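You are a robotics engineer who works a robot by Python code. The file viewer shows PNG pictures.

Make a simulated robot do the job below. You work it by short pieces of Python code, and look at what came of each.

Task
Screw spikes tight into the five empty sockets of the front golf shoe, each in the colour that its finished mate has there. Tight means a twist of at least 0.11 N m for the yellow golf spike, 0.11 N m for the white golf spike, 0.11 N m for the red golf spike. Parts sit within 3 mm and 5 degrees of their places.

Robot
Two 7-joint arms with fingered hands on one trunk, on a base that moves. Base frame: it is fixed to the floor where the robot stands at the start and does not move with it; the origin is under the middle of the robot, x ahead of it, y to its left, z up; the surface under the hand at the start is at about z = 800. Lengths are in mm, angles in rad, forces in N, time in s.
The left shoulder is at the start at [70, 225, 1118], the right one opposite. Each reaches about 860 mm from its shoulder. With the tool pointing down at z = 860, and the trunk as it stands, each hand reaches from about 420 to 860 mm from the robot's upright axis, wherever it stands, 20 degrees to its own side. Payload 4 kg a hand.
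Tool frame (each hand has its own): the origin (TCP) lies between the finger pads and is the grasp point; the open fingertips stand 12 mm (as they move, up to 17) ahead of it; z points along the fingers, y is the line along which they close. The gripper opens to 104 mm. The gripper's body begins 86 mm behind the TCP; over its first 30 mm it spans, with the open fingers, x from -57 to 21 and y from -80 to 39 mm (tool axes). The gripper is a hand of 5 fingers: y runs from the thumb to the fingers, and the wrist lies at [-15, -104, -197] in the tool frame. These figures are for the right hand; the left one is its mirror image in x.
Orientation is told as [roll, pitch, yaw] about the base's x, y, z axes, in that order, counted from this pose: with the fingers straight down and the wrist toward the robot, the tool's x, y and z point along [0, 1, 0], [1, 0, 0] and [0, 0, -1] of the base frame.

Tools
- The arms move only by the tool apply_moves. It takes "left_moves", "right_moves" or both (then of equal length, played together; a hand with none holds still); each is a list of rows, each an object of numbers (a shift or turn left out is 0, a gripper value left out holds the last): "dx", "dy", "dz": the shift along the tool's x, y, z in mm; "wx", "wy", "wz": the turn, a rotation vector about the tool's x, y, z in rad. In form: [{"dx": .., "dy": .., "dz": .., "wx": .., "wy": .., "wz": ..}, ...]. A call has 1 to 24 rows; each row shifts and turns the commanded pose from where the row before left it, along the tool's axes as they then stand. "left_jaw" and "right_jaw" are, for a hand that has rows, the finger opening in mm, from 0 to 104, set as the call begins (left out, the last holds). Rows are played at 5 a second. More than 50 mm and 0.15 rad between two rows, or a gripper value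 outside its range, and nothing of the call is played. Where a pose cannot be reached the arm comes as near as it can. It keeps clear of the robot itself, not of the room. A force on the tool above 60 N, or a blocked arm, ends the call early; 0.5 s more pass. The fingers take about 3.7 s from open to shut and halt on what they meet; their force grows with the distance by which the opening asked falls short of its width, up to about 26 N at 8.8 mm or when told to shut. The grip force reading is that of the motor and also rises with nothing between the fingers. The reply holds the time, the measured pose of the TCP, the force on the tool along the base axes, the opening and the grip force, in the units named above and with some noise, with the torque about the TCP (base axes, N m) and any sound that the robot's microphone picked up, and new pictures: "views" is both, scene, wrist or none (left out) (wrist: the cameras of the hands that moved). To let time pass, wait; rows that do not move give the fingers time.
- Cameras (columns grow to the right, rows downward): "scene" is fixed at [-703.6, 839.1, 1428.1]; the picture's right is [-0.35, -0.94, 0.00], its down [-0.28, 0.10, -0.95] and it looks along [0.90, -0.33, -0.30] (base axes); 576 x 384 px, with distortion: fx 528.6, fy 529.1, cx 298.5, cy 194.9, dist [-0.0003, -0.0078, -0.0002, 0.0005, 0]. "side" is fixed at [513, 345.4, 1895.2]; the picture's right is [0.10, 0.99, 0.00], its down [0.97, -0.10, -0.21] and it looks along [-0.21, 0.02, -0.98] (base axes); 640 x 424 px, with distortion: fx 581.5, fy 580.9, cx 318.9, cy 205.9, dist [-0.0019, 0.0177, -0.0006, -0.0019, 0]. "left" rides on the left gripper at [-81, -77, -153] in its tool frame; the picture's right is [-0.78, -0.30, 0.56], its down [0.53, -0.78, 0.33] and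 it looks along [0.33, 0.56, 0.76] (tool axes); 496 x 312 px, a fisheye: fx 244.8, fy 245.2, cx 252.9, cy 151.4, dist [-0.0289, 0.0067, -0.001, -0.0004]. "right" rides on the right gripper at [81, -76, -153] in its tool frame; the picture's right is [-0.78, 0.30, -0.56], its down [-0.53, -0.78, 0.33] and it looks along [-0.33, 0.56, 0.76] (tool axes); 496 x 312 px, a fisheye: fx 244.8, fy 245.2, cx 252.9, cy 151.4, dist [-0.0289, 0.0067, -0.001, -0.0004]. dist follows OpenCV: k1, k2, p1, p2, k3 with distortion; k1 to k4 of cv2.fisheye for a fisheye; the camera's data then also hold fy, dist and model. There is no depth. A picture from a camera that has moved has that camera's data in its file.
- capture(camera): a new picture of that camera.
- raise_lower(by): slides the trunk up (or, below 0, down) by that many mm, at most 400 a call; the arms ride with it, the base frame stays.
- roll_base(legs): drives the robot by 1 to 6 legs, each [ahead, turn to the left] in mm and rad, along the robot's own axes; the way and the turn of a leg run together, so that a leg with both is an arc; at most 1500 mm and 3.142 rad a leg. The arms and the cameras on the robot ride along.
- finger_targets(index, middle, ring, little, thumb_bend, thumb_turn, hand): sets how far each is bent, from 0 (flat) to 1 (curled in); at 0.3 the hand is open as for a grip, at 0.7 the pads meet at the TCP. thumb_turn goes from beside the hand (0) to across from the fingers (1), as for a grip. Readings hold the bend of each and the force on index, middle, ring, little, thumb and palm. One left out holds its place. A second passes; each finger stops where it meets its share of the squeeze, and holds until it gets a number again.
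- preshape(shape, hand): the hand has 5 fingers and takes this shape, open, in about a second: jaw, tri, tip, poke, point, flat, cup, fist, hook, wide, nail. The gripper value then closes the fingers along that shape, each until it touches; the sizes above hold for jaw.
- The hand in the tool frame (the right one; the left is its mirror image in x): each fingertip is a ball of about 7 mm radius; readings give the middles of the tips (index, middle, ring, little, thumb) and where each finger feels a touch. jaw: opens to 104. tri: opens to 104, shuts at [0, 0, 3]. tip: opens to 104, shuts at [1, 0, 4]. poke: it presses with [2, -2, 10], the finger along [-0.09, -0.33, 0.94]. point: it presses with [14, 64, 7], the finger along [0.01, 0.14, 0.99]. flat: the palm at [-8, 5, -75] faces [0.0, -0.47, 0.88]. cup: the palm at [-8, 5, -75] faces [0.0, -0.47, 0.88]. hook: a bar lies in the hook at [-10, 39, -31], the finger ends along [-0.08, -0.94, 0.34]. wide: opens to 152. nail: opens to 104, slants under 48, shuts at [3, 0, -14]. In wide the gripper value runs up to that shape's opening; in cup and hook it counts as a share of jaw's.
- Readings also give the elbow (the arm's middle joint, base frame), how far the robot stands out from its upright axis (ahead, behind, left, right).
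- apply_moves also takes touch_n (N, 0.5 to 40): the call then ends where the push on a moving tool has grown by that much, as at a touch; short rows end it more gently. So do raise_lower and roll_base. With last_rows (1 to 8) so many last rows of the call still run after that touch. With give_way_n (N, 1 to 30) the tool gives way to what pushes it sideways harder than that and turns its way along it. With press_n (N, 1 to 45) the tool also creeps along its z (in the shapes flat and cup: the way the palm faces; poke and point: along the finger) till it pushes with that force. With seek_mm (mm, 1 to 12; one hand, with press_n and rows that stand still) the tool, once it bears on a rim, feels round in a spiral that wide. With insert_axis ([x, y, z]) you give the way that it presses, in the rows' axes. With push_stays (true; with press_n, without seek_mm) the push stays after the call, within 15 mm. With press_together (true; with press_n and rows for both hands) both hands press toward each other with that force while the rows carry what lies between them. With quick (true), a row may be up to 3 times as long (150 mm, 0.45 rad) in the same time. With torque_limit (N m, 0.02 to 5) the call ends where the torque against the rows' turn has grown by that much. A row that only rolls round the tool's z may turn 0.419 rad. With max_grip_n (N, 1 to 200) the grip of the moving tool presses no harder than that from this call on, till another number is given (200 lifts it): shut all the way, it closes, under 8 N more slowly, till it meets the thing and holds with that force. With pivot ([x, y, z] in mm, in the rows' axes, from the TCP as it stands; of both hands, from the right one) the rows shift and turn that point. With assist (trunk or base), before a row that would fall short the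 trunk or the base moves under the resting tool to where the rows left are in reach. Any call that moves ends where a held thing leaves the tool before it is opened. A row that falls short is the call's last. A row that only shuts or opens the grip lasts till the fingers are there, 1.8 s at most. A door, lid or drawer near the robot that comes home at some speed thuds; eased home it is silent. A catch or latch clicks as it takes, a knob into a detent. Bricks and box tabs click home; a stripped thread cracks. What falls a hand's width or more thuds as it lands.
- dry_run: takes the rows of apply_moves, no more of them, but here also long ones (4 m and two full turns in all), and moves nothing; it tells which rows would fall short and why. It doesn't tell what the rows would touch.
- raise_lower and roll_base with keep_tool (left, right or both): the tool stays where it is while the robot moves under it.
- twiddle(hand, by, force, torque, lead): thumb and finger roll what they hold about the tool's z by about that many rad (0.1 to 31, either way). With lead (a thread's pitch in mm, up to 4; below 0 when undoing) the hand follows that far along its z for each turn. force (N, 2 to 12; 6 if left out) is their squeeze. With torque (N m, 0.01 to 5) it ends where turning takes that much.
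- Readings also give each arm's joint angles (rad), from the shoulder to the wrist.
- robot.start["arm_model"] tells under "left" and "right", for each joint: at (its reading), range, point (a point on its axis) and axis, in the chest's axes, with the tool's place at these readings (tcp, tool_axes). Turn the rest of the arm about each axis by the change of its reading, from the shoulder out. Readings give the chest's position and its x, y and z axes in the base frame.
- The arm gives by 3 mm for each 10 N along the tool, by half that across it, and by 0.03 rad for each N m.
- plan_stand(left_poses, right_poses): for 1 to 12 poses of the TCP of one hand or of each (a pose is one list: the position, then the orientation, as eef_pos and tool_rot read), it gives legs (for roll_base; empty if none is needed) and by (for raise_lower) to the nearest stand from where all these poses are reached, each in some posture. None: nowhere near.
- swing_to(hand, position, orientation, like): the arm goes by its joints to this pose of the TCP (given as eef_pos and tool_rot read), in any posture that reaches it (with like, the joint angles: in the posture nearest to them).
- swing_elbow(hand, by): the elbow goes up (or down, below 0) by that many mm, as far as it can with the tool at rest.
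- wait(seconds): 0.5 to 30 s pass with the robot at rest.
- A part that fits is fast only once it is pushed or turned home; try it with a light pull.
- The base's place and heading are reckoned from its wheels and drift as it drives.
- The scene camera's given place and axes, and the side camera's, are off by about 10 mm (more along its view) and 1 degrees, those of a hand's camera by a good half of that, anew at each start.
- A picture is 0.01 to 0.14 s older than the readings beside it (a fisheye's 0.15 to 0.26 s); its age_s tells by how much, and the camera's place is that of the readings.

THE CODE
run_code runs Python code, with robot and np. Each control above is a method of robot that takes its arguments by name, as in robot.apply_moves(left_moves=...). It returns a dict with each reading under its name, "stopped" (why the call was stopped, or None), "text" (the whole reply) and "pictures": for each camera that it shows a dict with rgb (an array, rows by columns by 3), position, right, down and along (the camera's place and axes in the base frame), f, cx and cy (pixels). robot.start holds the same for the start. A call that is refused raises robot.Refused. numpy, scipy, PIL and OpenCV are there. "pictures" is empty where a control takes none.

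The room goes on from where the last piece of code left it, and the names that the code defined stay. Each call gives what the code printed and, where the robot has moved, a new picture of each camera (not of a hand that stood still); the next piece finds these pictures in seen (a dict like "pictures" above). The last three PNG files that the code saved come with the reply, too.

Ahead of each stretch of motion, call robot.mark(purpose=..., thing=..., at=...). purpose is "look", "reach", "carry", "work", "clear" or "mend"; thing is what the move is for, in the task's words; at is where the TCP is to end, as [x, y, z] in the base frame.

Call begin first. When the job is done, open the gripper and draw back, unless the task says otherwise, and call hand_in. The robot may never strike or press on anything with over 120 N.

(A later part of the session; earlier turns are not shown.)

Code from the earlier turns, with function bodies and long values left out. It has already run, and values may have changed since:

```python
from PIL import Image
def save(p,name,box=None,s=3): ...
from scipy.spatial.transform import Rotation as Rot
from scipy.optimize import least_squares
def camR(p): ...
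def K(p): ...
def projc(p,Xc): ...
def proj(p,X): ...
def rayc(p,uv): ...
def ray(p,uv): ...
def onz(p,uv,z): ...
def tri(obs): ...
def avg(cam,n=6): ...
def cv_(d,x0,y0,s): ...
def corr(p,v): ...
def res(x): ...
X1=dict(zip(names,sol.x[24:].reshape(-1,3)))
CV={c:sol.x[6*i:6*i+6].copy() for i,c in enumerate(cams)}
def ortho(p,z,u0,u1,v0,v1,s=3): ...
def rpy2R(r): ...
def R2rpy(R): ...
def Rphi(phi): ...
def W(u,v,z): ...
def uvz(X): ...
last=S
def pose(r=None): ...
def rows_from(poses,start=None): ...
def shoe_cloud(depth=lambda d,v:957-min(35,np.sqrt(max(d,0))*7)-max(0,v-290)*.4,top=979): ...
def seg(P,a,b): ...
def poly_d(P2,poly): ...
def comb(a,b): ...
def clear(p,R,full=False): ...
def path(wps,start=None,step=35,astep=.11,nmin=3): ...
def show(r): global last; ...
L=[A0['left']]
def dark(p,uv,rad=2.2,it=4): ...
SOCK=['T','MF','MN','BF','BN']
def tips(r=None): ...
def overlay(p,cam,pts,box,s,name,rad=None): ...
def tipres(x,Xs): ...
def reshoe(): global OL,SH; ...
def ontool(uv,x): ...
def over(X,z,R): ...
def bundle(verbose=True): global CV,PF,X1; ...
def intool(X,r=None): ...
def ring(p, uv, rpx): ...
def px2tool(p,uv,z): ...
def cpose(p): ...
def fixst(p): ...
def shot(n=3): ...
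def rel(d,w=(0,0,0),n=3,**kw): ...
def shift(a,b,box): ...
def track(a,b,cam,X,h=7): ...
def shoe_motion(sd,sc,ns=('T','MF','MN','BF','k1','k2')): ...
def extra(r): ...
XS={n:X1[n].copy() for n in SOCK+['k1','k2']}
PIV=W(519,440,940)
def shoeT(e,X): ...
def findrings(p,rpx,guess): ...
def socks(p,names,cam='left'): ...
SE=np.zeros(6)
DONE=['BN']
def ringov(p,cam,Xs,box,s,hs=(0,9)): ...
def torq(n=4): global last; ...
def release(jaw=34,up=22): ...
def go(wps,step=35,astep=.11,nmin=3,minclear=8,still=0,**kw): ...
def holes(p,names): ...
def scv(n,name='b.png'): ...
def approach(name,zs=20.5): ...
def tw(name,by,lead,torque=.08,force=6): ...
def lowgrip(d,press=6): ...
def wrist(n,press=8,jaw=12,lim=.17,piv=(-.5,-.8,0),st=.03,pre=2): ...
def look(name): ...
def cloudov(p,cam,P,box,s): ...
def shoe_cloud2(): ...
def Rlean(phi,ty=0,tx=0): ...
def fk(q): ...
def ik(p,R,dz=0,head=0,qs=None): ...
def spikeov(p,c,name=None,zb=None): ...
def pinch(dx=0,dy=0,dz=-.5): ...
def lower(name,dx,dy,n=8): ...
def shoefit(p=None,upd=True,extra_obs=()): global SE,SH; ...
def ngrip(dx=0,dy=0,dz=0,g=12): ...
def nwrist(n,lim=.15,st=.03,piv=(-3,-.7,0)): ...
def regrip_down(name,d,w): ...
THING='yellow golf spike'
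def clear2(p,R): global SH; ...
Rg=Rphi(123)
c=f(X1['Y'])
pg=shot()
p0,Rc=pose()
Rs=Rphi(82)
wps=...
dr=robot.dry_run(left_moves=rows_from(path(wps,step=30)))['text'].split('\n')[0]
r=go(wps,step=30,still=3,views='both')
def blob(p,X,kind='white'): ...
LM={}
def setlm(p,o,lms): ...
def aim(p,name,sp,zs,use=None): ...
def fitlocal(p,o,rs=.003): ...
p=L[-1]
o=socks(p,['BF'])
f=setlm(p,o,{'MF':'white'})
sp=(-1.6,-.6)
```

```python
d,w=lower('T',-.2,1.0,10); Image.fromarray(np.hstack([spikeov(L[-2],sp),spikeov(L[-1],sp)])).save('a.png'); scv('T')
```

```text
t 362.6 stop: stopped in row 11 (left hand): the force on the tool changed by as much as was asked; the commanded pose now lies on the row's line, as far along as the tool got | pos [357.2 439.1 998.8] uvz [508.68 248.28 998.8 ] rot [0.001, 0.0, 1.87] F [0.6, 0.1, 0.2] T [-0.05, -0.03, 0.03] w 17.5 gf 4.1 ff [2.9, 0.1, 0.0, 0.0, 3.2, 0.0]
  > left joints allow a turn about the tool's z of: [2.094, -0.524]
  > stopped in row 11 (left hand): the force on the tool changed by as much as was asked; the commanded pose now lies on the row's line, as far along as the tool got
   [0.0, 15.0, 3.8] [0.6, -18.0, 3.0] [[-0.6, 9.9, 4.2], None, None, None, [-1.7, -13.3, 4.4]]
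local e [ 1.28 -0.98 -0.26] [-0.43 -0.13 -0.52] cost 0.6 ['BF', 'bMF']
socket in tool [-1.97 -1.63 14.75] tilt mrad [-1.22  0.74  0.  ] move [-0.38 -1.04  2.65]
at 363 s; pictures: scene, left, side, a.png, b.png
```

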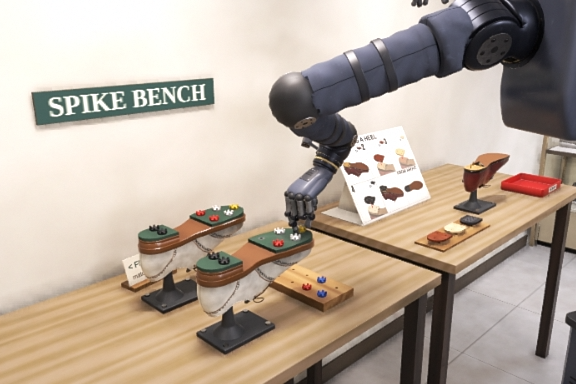

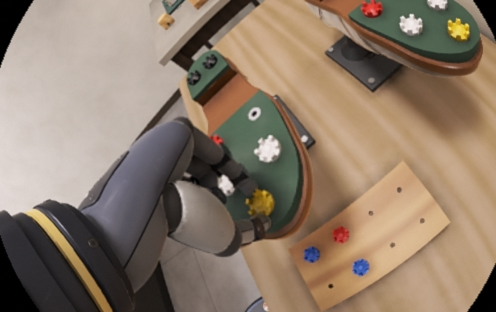

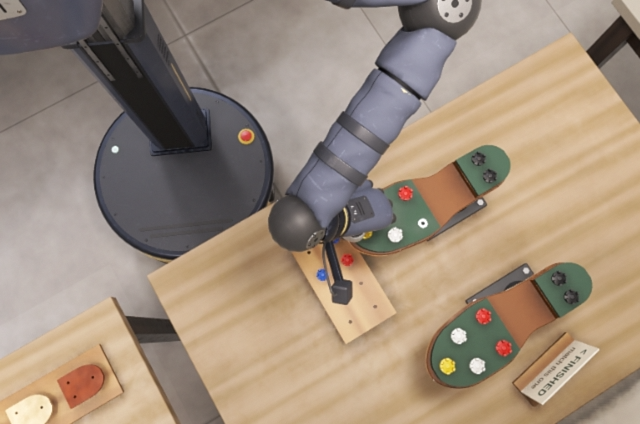

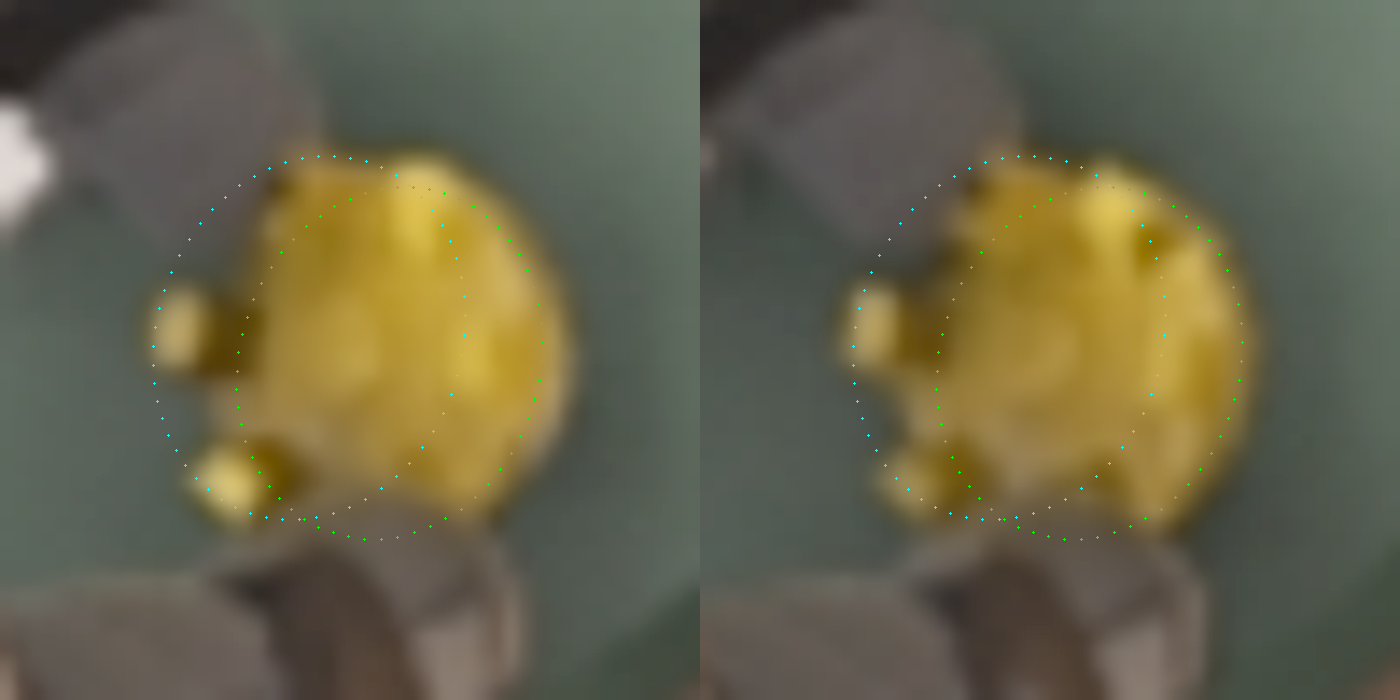

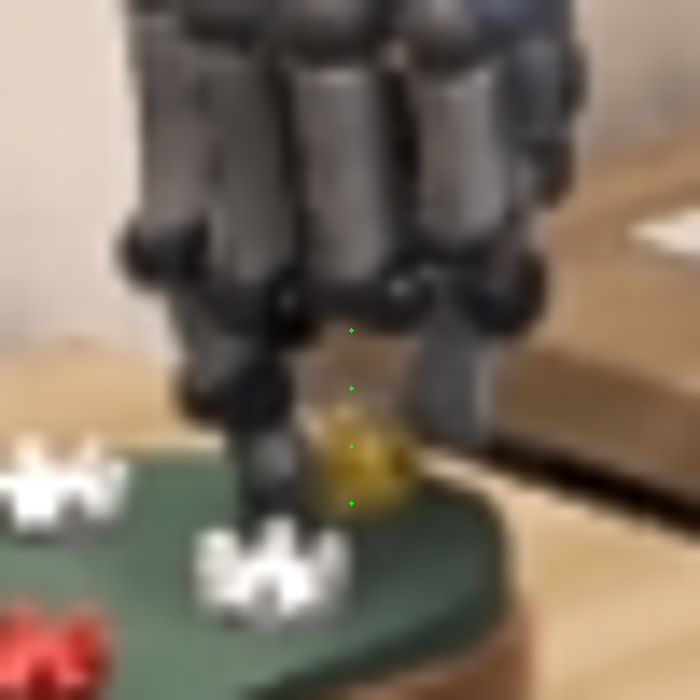

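```python
robot.mark(purpose='work',thing=THING,at=[float(x) for x in np.round(X1['T']+[0,0,13])])
XS['bMF']=Rot.from_rotvec(-SE[3:]).apply(X1['bMF']-PIV-SE[:3])+PIV
d=tw('T',7,1.6)
```

```text
t 385.1 stop: None | pos [355.5 439.6 996. ] uvz [507.35 249.45 996.  ] rot [0.001, 0.0, 1.87] F [-0.5, -1.3, -0.5] T [0.0, 0.03, 0.0] w 25.5 gf 0.0 ff [0.0, 0.0, 0.0, 0.1, 0.1, 0.0]
  > fingers rolled: 6.964
  > strokes: 11
   [-0.7, 19.5, 3.8] [2.3, -23.6, 3.3] None
shoe duvz [0.5  0.58 0.  ] rot uvz deg [ 0.    0.   -2.51] cost 2.5 ['BF', 'k1', 'k1', 'k2', 'k2'] ['BF']
local e [ 0.68 -1.31 -0.86] [-1.22 -0.11  0.64] cost 2.4 ['BF', 'bMF']
socket in tool [ 0.65 -1.89 13.15] tilt mrad [ 0.54  0.88 -0.  ] move [ 0.65 -1.89 13.15]
at 385 s; pictures: scene, left, side, a.png, b.png
```

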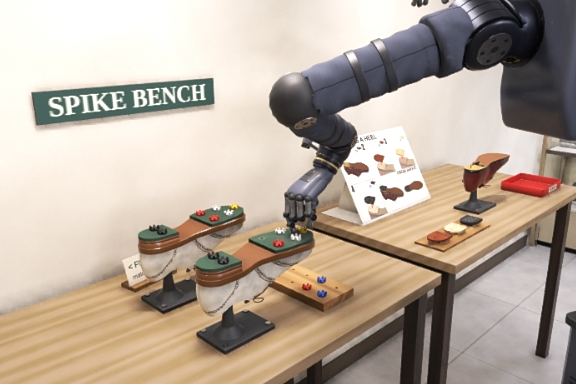

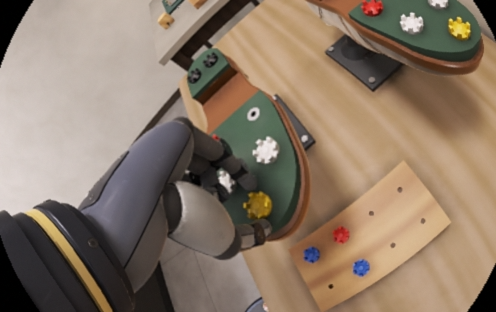

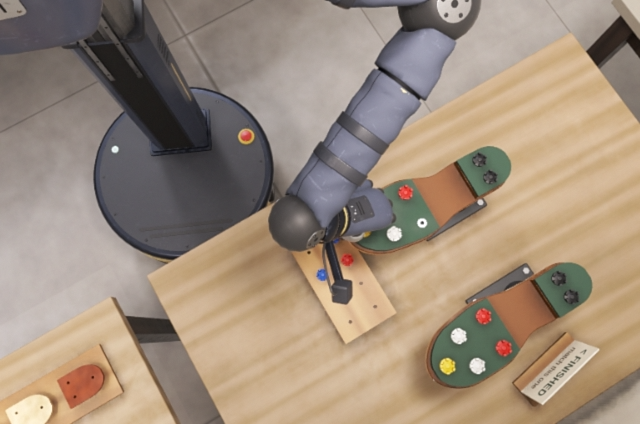

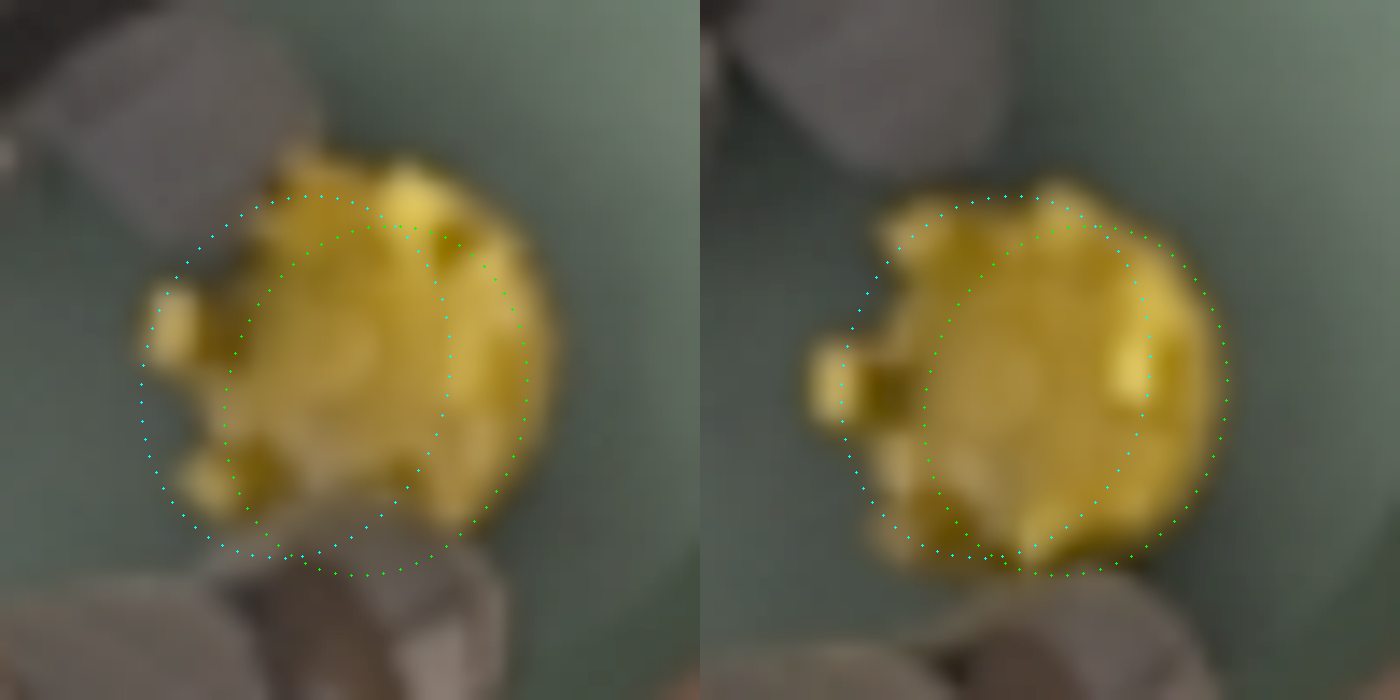

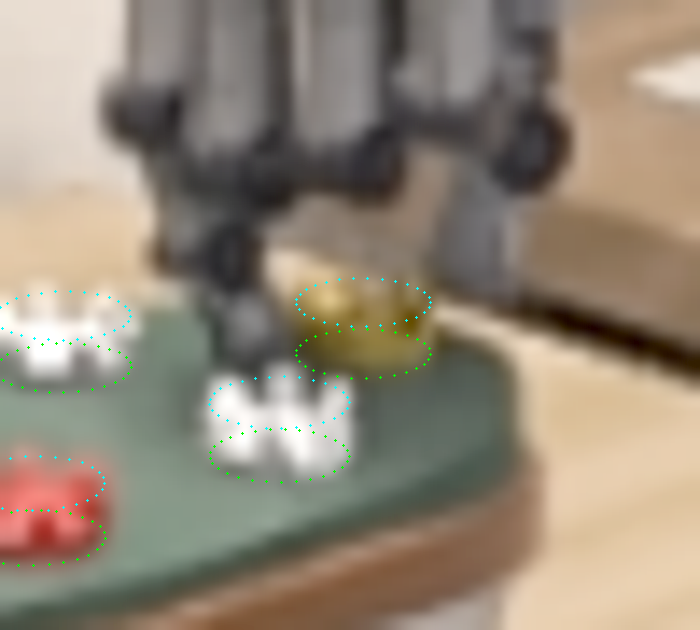

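```python
d=tw('T',7.5,.8)
```

```text
t 415.4 stop: None | pos [355.9 439.5 997.1] uvz [507.67 249.19 997.1 ] rot [-0.001, 0.0, 1.87] F [0.3, -0.6, -0.3] T [0.01, 0.0, -0.03] w 27.2 gf 0.1 ff [0.0, 0.1, 0.0, 0.0, 0.0, 0.0]
  > fingers rolled: 7.575
  > strokes: 14
   [-1.0, 18.8, 4.0] [0.5, -21.9, 2.8] None
shoe duvz [-0.05  1.23  0.01] rot uvz deg [ 0.    0.   -2.96] cost 1.6 ['BF', 'k1', 'k1', 'k2', 'k2'] ['BF']
local e [-0.89 -1.18 -0.03] [-0.36 -0.15 -0.76] cost 0.8 ['BF', 'bMF']
socket in tool [ 3.03 -1.52 14.48] tilt mrad [ 0.94  1.93 -0.  ] move [ 3.03 -1.52 14.48]
at 415 s; pictures: scene, side, a.png, b.png
```

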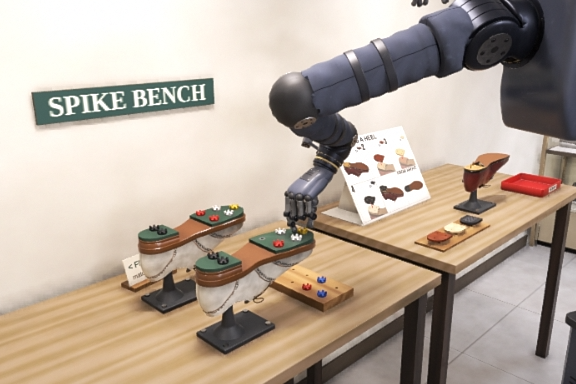

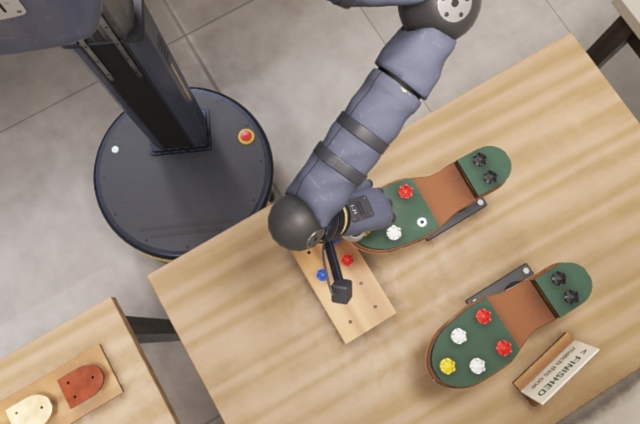

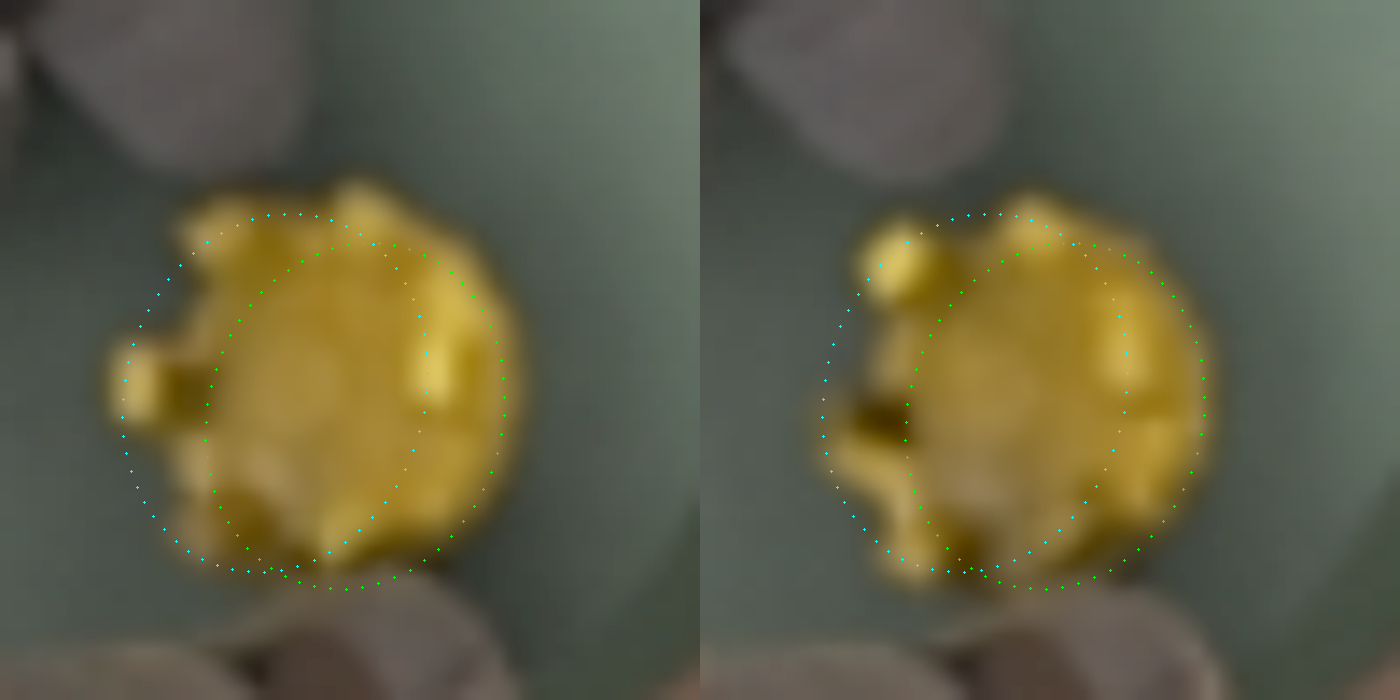

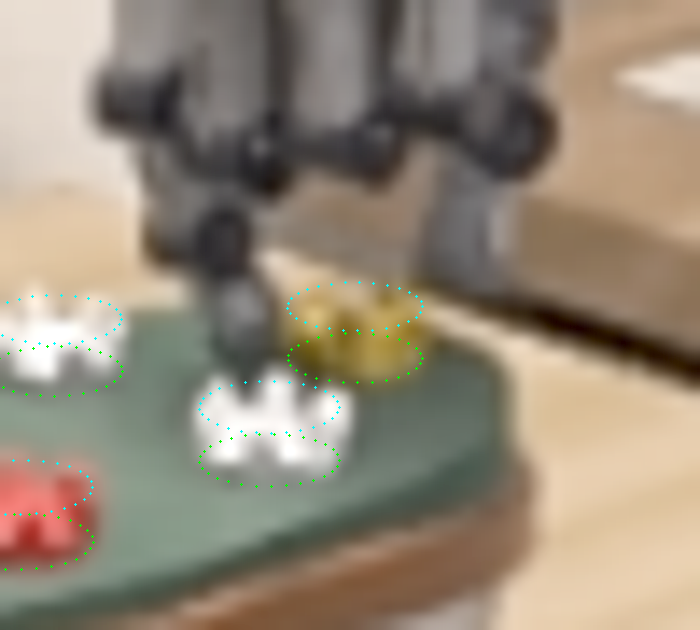

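```python
def centre(name,d):
    r=show(robot.apply_moves(left_moves=[dict(dx=d[0]+.4,dy=d[1]+.8,dz=d[2]-13),{},{},{}]))
    p=shot(); d,w=aim(p,name,(-.4,-.8),12.5); return d
d=centre('T',d*[.9,1,1])
assert np.abs(d).max()<2.2
r=lowgrip((d[0]*.6,d[1]*.6,max(d[2],0)*.6),press=4); p=shot()
assert r['left_gripper_width']>13
r=wrist(10,press=2.5,pre=1,lim=.15); o=torq(3); extra(last); d=look('T')
```

```text
t 416.4 stop: None | pos [353.8 436.5 997.9] uvz [504.5  247.35 997.9 ] rot [0.001, 0.0, 1.87] F [-1.2, -0.5, 0.3] T [-0.01, 0.01, -0.01] w 26.2 gf 0.1 ff [0.1, 0.0, 0.0, 0.1, 0.0, 0.1]
local e [ 1.38 -1.88 -0.74] [-1.09 -0.15  0.03] cost 1.9 ['BF', 'bMF']
socket in tool [-0.15  0.37 14.34] tilt mrad [-0.43  2.13  0.  ] move [0.22 1.17 1.84]
t 417.9 stop: None | pos [353.5 436.9 995.5] uvz [504.4  247.84 995.5 ] rot [-0.001, 0.0, 1.87] F [0.8, -1.4, 4.4] T [-0.01, 0.01, 0.0] w 21.7 gf 11.7 ff [9.3, 0.1, 0.0, 0.0, 10.2, 0.0]
  > left joints allow a turn about the tool's z of: [2.094, -0.524]
   [-0.8, 14.9, 2.9] [-1.1, -16.7, 2.2] [[-1.4, 11.7, 4.2], None, None, None, [-0.4, -10.2, 4.0]]
t 421.4 stop: None | pos [355.3 436.8 997.1] uvz [505.99 246.99 997.1 ] rot [-0.006, -0.005, 1.576] F [1.6, -0.3, 3.4] T [0.02, -0.02, 0.09] w 18.7 gf 5.1 ff [4.0, 0.0, 0.1, 0.1, 5.1, 0.0]
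  > left joints allow a turn about the tool's z of: [1.745, -0.873]
   [-0.3, 15.9, 3.6] [-0.9, -16.7, 2.8] [[-0.1, 11.3, 5.5], None, None, None, [-0.2, -12.0, 5.0]]
[[-0.04  0.01  0.08  2.   -0.2   3.5   3.9   5.3 ]
 [ 0.02 -0.01  0.08  1.4  -1.    3.4   3.7   5.4 ]
 [ 0.02  0.02  0.08  1.5  -0.5   3.    3.8   5.5 ]]
mean Tz 0.080
   [-0.1, 15.0, 4.1] [-0.9, -16.7, 2.8] [[0.4, 11.1, 5.9], None, None, None, [-0.1, -12.1, 6.3]]
shoe duvz [0.05 1.24 0.  ] rot uvz deg [ 0.    0.   -3.01] cost 2.1 ['BF', 'k1', 'k1', 'k2', 'k2'] ['BF']
local e [ 0.19 -1.7  -0.69] [-1.12 -0.12  0.5 ] cost 1.8 ['BF', 'bMF']
socket in tool [ 1.04 -0.62 14.41] tilt mrad [ 3.13  6.16 -0.  ] move [ 1.04 -0.62 14.41]
at 423 s; pictures: scene, left, side, a.png
```

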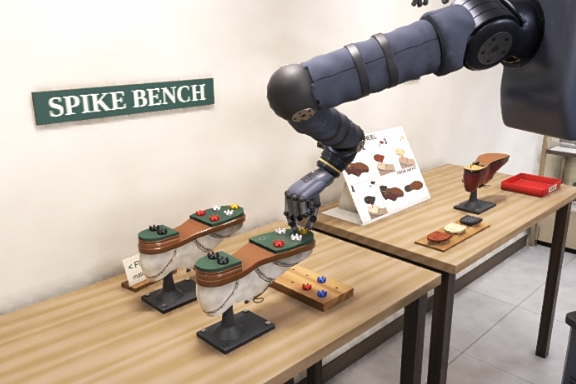

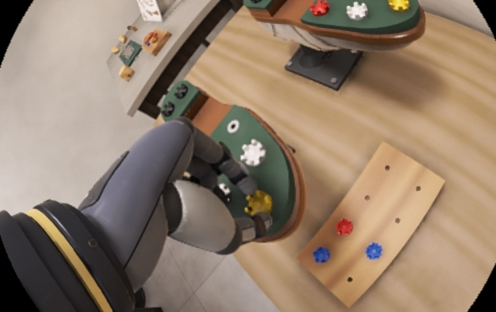

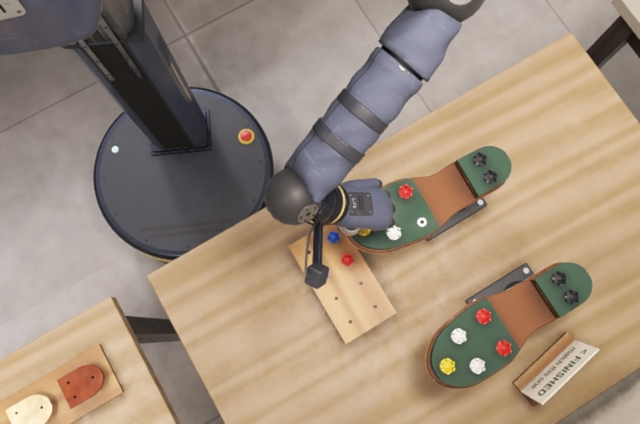

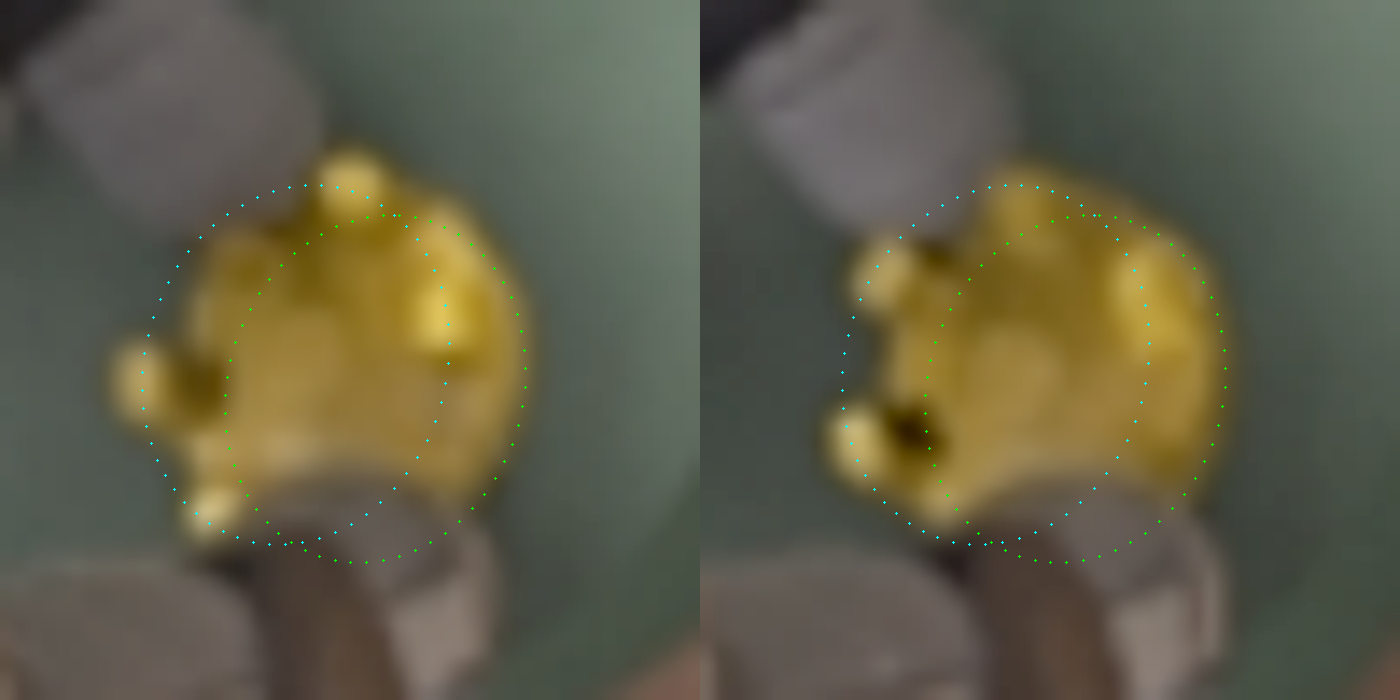

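```python
r=lowgrip((.5,0,1.0),press=6); p=shot()
assert r['left_gripper_width']>13
r=wrist(8,press=6,pre=1,lim=None); o=torq(3); extra(last); d=look('T')
```

```text
t 424.4 stop: None | pos [355.  437.2 995.5] uvz [505.89 247.48 995.5 ] rot [-0.004, -0.006, 1.566] F [3.5, 0.3, 6.0] T [-0.01, -0.05, 0.05] w 19.2 gf 6.1 ff [5.2, 0.0, 0.0, 0.0, 7.6, 0.0]
  > left joints allow a turn about the tool's z of: [1.745, -0.873]
   [-1.6, 16.0, 3.6] [-0.9, -16.7, 2.8] [[-0.4, 11.2, 5.7], None, None, None, [0.9, -12.3, 4.1]]
t 426.7 stop: None | pos [353.1 437.5 995.4] uvz [504.29 248.55 995.4 ] rot [-0.003, -0.003, 1.332] F [1.1, -0.5, 4.5] T [0.0, -0.02, 0.08] w 21.0 gf 11.1 ff [7.4, 0.0, 0.1, 0.1, 7.9, 0.0]
  > left joints allow a turn about the tool's z of: [1.571, -1.047]
   [-0.5, 14.7, 2.9] [0.1, -17.3, 2.0] [[-1.2, 10.8, 3.6], None, None, None, [0.9, -11.1, 3.7]]
[[-0.04 -0.03  0.05  2.1  -0.7   6.3  10.1  10.9 ]
 [-0.01  0.    0.07  0.4  -0.7   5.8  10.2  11.5 ]
 [-0.02  0.01  0.11 -0.3   0.    5.6  10.3  11.4 ]]
mean Tz 0.077
   [-1.1, 15.2, 1.9] [-0.3, -16.2, 3.3] [[-1.4, 10.2, 4.4], None, None, None, [-0.1, -10.9, 4.0]]
shoe duvz [0.09 1.28 0.01] rot uvz deg [ 0.    0.   -3.06] cost 0.8 ['BF', 'k1', 'k1', 'k2', 'k2'] []
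local e [ 3.42 -0.24 -0.15] [-0.06 -0.01 -0.17] cost 1.5 ['bMF']
socket in tool [-2.32  1.04 12.83] tilt mrad [ 1.07  3.41 -0.  ] move [-2.32  1.04 12.83]
at 428 s; pictures: scene, left, side, a.png
```

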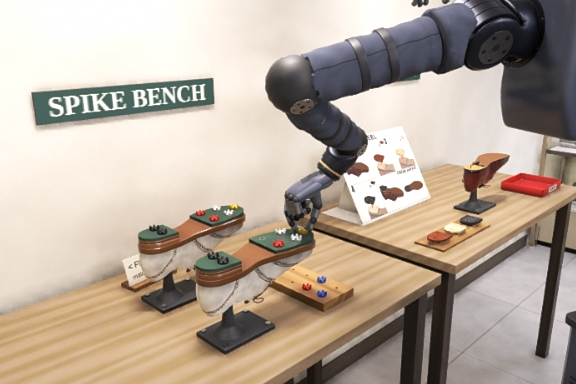

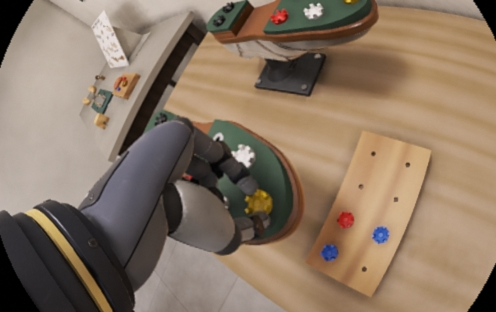

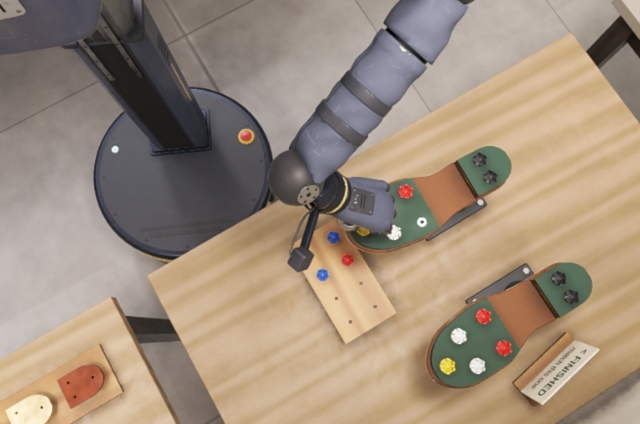

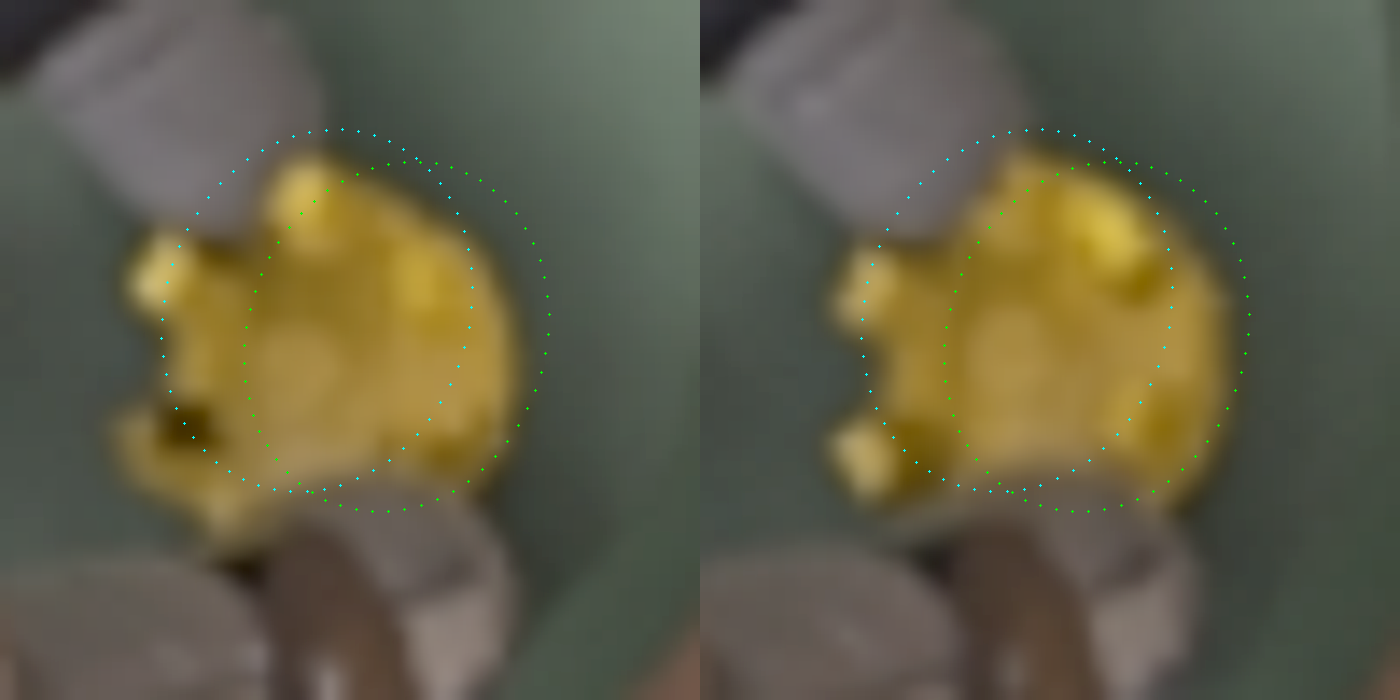

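```python
LM.clear()
r=wrist(9,press=4.5,jaw=None,pre=0,lim=None); o=torq(4); extra(last); p=shot(); Image.fromarray(np.hstack([spikeov(L[-2],(-.4,-.5)),spikeov(L[-1],(-.4,-.5))])).save('a.png')
```

```text
t 430.6 stop: None | pos [353.  439.  996.3] uvz [504.83 249.96 996.3 ] rot [0.0, -0.007, 1.06] F [0.8, 0.7, 3.8] T [-0.02, -0.04, 0.15] w 19.8 gf 4.7 ff [9.7, 0.0, 0.0, 0.0, 9.6, 0.0]
  > left joints allow a turn about the tool's z of: [1.396, -1.396]
   [-1.1, 15.2, 1.9] [-1.6, -16.4, 2.6] [[-0.7, 11.6, 4.9], None, None, None, [-1.9, -11.1, 5.6]]
[[ 0.03  0.    0.07  0.2  -1.2   3.    5.2   5.4 ]
 [-0.01  0.01  0.09  0.5   0.8   4.2   9.7   9.1 ]
 [-0.02 -0.02  0.13  0.2  -0.2   4.4   6.1   6.8 ]
 [ 0.02  0.01  0.12  0.6  -0.9   6.3   8.8   9.1 ]]
mean Tz 0.103
   [0.1, 14.5, 3.8] [0.3, -15.5, 3.9] [[-1.5, 11.0, 5.1], None, None, None, [-0.1, -10.4, 5.1]]
at 433 s; pictures: scene, left, side, a.png
```

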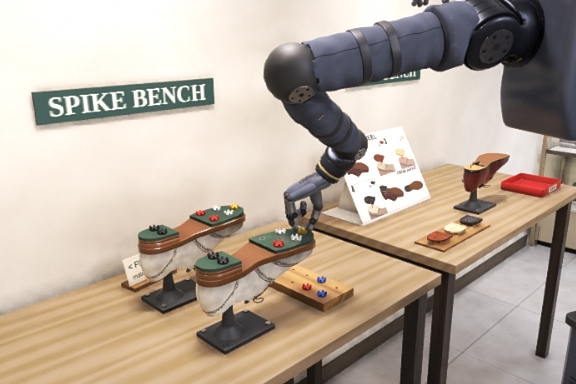

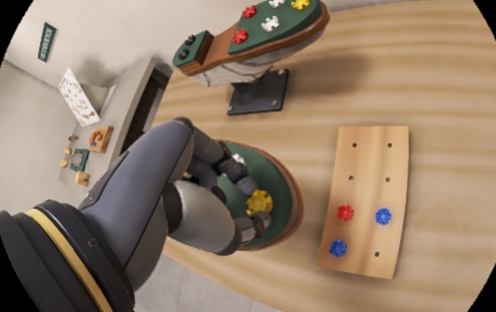

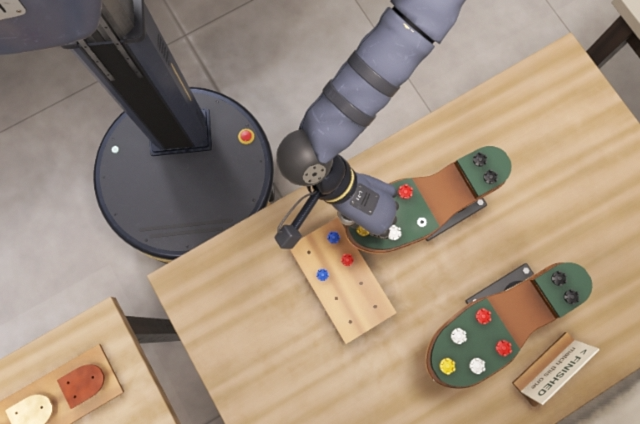

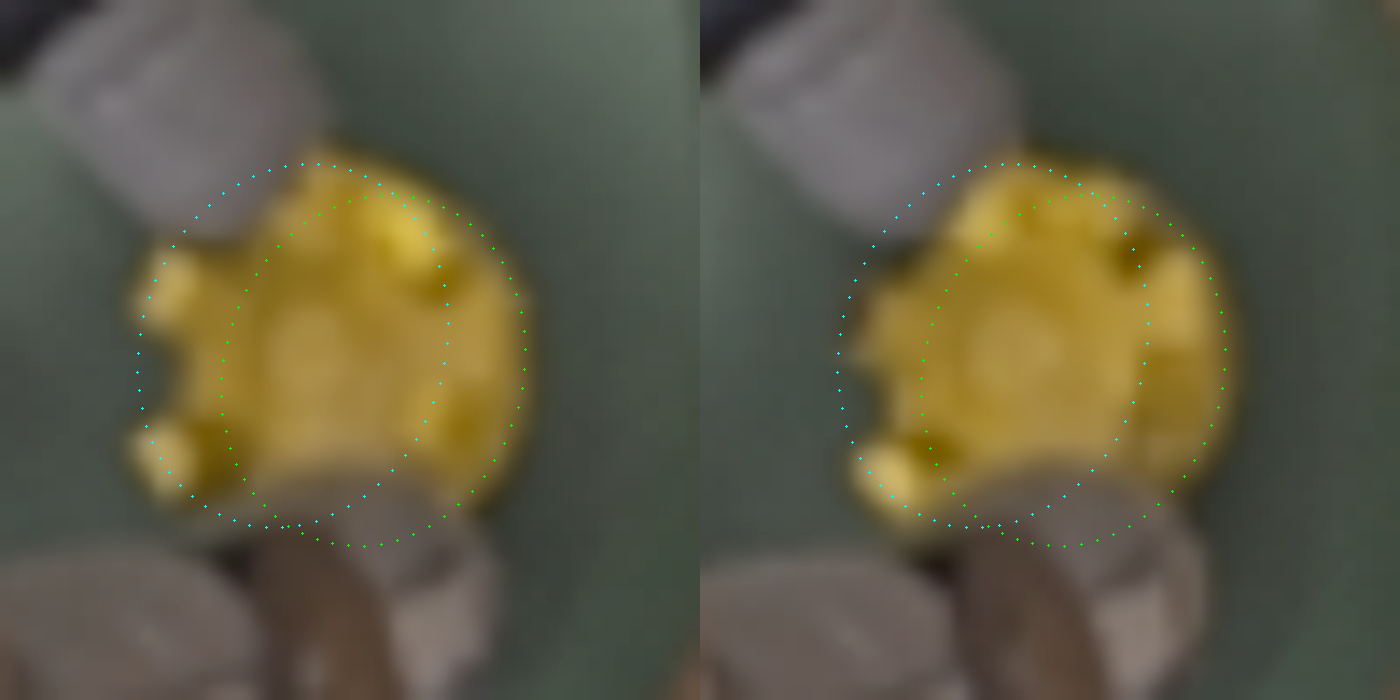

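```python
r=show(robot.apply_moves(left_moves=[dict(dz=-.7),{},{}],left_jaw=27))
r=lowgrip((0,0,.6),press=7); p=shot()
assert r['left_gripper_width']>13
r=wrist(9,press=8,pre=1,lim=None); o=torq(3); extra(last); p=shot(); Image.fromarray(np.hstack([spikeov(L[-2],(-.4,-.5)),spikeov(L[-1],(-.4,-.5))])).save('a.png')
```

```text
t 434.3 stop: None | pos [354.4 438.6 995.4] uvz [505.93 249.01 995.4 ] rot [0.0, -0.007, 1.056] F [0.5, -1.1, -0.1] T [0.01, -0.01, 0.01] w 27.3 gf 0.0 ff [0.0, 0.1, 0.0, 0.0, 0.0, 0.1]
t 436.5 stop: None | pos [353.5 438.5 994.2] uvz [505.07 249.29 994.2 ] rot [-0.002, -0.007, 1.056] F [-0.4, -0.4, 7.1] T [-0.07, -0.03, -0.02] w 21.6 gf 12.3 ff [9.6, 0.0, 0.0, 0.1, 15.1, 0.0]
  > left joints allow a turn about the tool's z of: [1.396, -1.396]
   [-1.0, 15.7, 3.6] [-0.2, -16.6, 1.1] [[-1.3, 10.4, 2.8], None, None, None, [-1.5, -14.7, 4.1]]
t 438.9 stop: None | pos [355.  438.6 993.6] uvz [506.47 248.75 993.6 ] rot [0.0, -0.007, 0.79] F [-1.2, -1.5, 9.1] T [-0.05, -0.01, 0.15] w 21.5 gf 12.0 ff [12.6, 0.0, 0.0, 0.0, 14.2, 0.0]
  > left joints allow a turn about the tool's z of: [1.047, -1.571]
   [0.1, 15.7, 3.4] [-1.4, -17.7, 2.1] [[-0.4, 12.9, 5.2], None, None, None, [-3.3, -12.6, 4.6]]
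[[-0.03  0.01  0.13 -1.2   0.6   8.6  12.6  14.1 ]
 [ 0.01 -0.04  0.16 -1.8  -0.3   7.4  13.2  12.4 ]
 [-0.01 -0.02  0.16 -0.7  -0.8   8.4  11.   15.  ]]
mean Tz 0.150
   [-1.2, 15.2, 3.2] [-1.4, -17.7, 2.1] [[-1.2, 11.2, 5.5], None, None, None, [-3.1, -13.7, 4.5]]
at 440 s; pictures: scene, left, side, a.png
```

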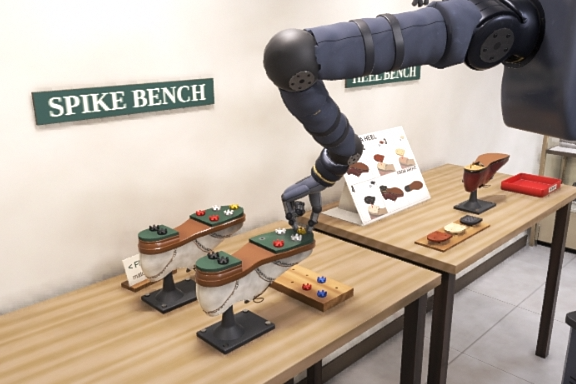

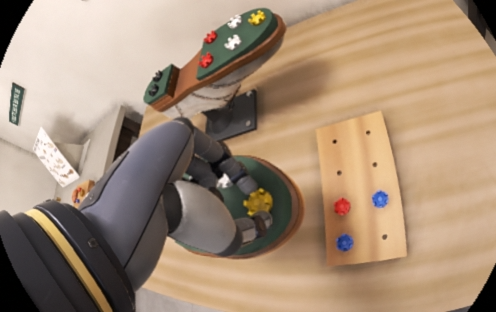

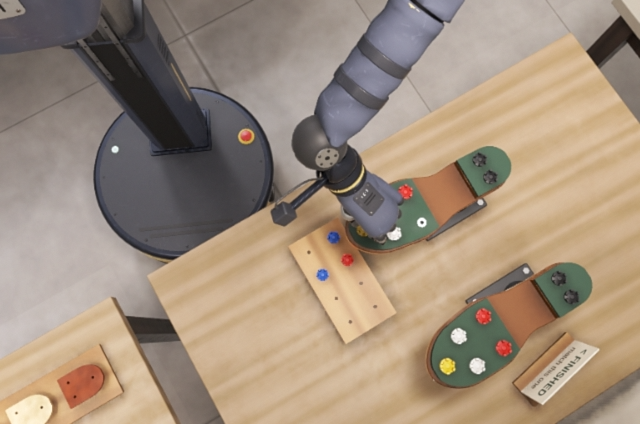

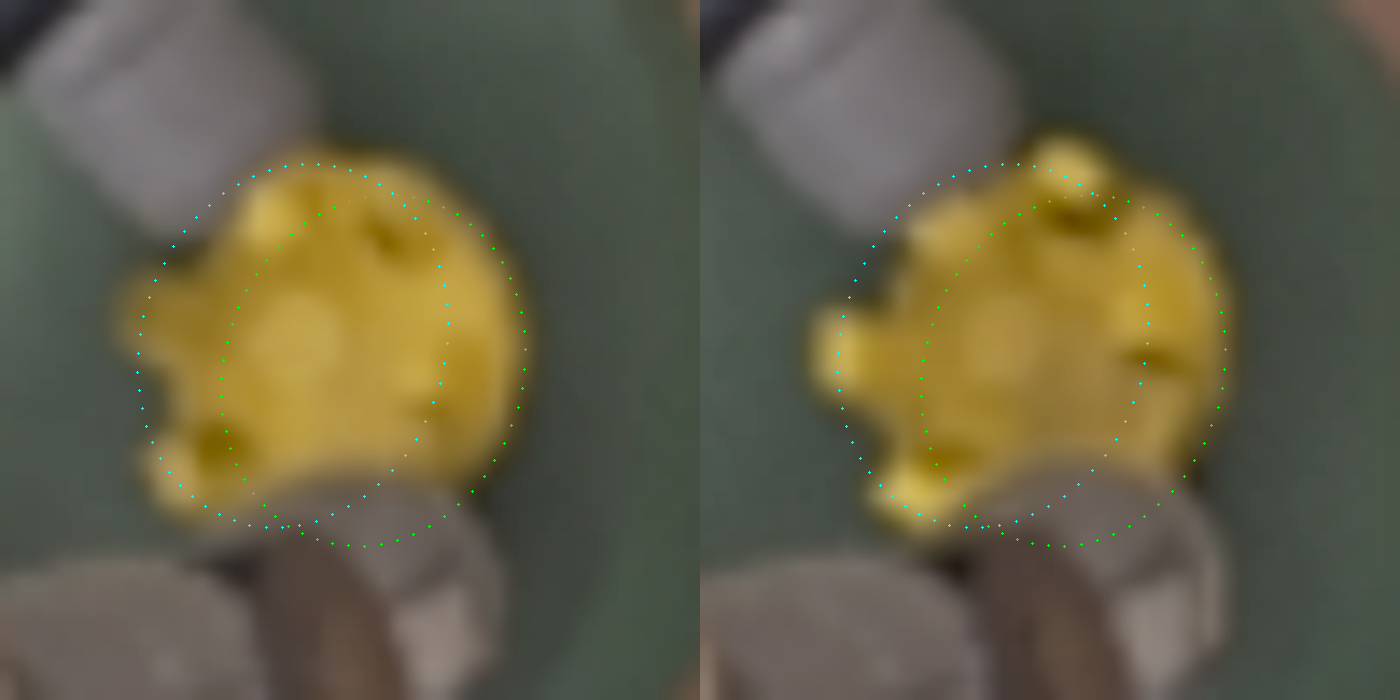

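```python
r=wrist(5,press=3.5,jaw=None,pre=0,lim=None); o=torq(4); extra(last); p=shot(); Image.fromarray(np.hstack([spikeov(L[-2],(-.4,-.5)),spikeov(L[-1],(-.4,-.5))])).save('a.png')
```

```text
t 441.7 stop: None | pos [354.5 438.1 993.8] uvz [505.81 248.51 993.8 ] rot [0.001, -0.005, 0.642] F [-0.9, -2.9, 3.6] T [-0.07, 0.04, 0.16] w 20.8 gf 12.4 ff [9.2, 0.0, 0.0, 0.0, 13.9, 0.0]
  > left joints allow a turn about the tool's z of: [0.873, -1.745]
   [-1.2, 15.2, 3.2] [-0.3, -16.4, 3.3] [[-0.6, 10.8, 3.1], None, None, None, [-2.1, -13.1, 4.6]]
[[-0.07  0.05  0.19  0.5  -2.6   4.5   9.4  14.  ]
 [-0.06  0.01  0.13  1.6  -2.    4.1   9.6  13.4 ]
 [-0.03  0.02  0.15  0.7  -2.6   3.4   9.7  13.4 ]
 [-0.01  0.02  0.16  0.1  -2.2   3.2   9.9  13.4 ]]
mean Tz 0.158
   [-1.2, 16.1, 3.0] [-0.3, -16.4, 3.3] [[-1.3, 11.0, 2.6], None, None, None, [-2.4, -12.6, 3.1]]
at 444 s; pictures: scene, left, side, a.png
```

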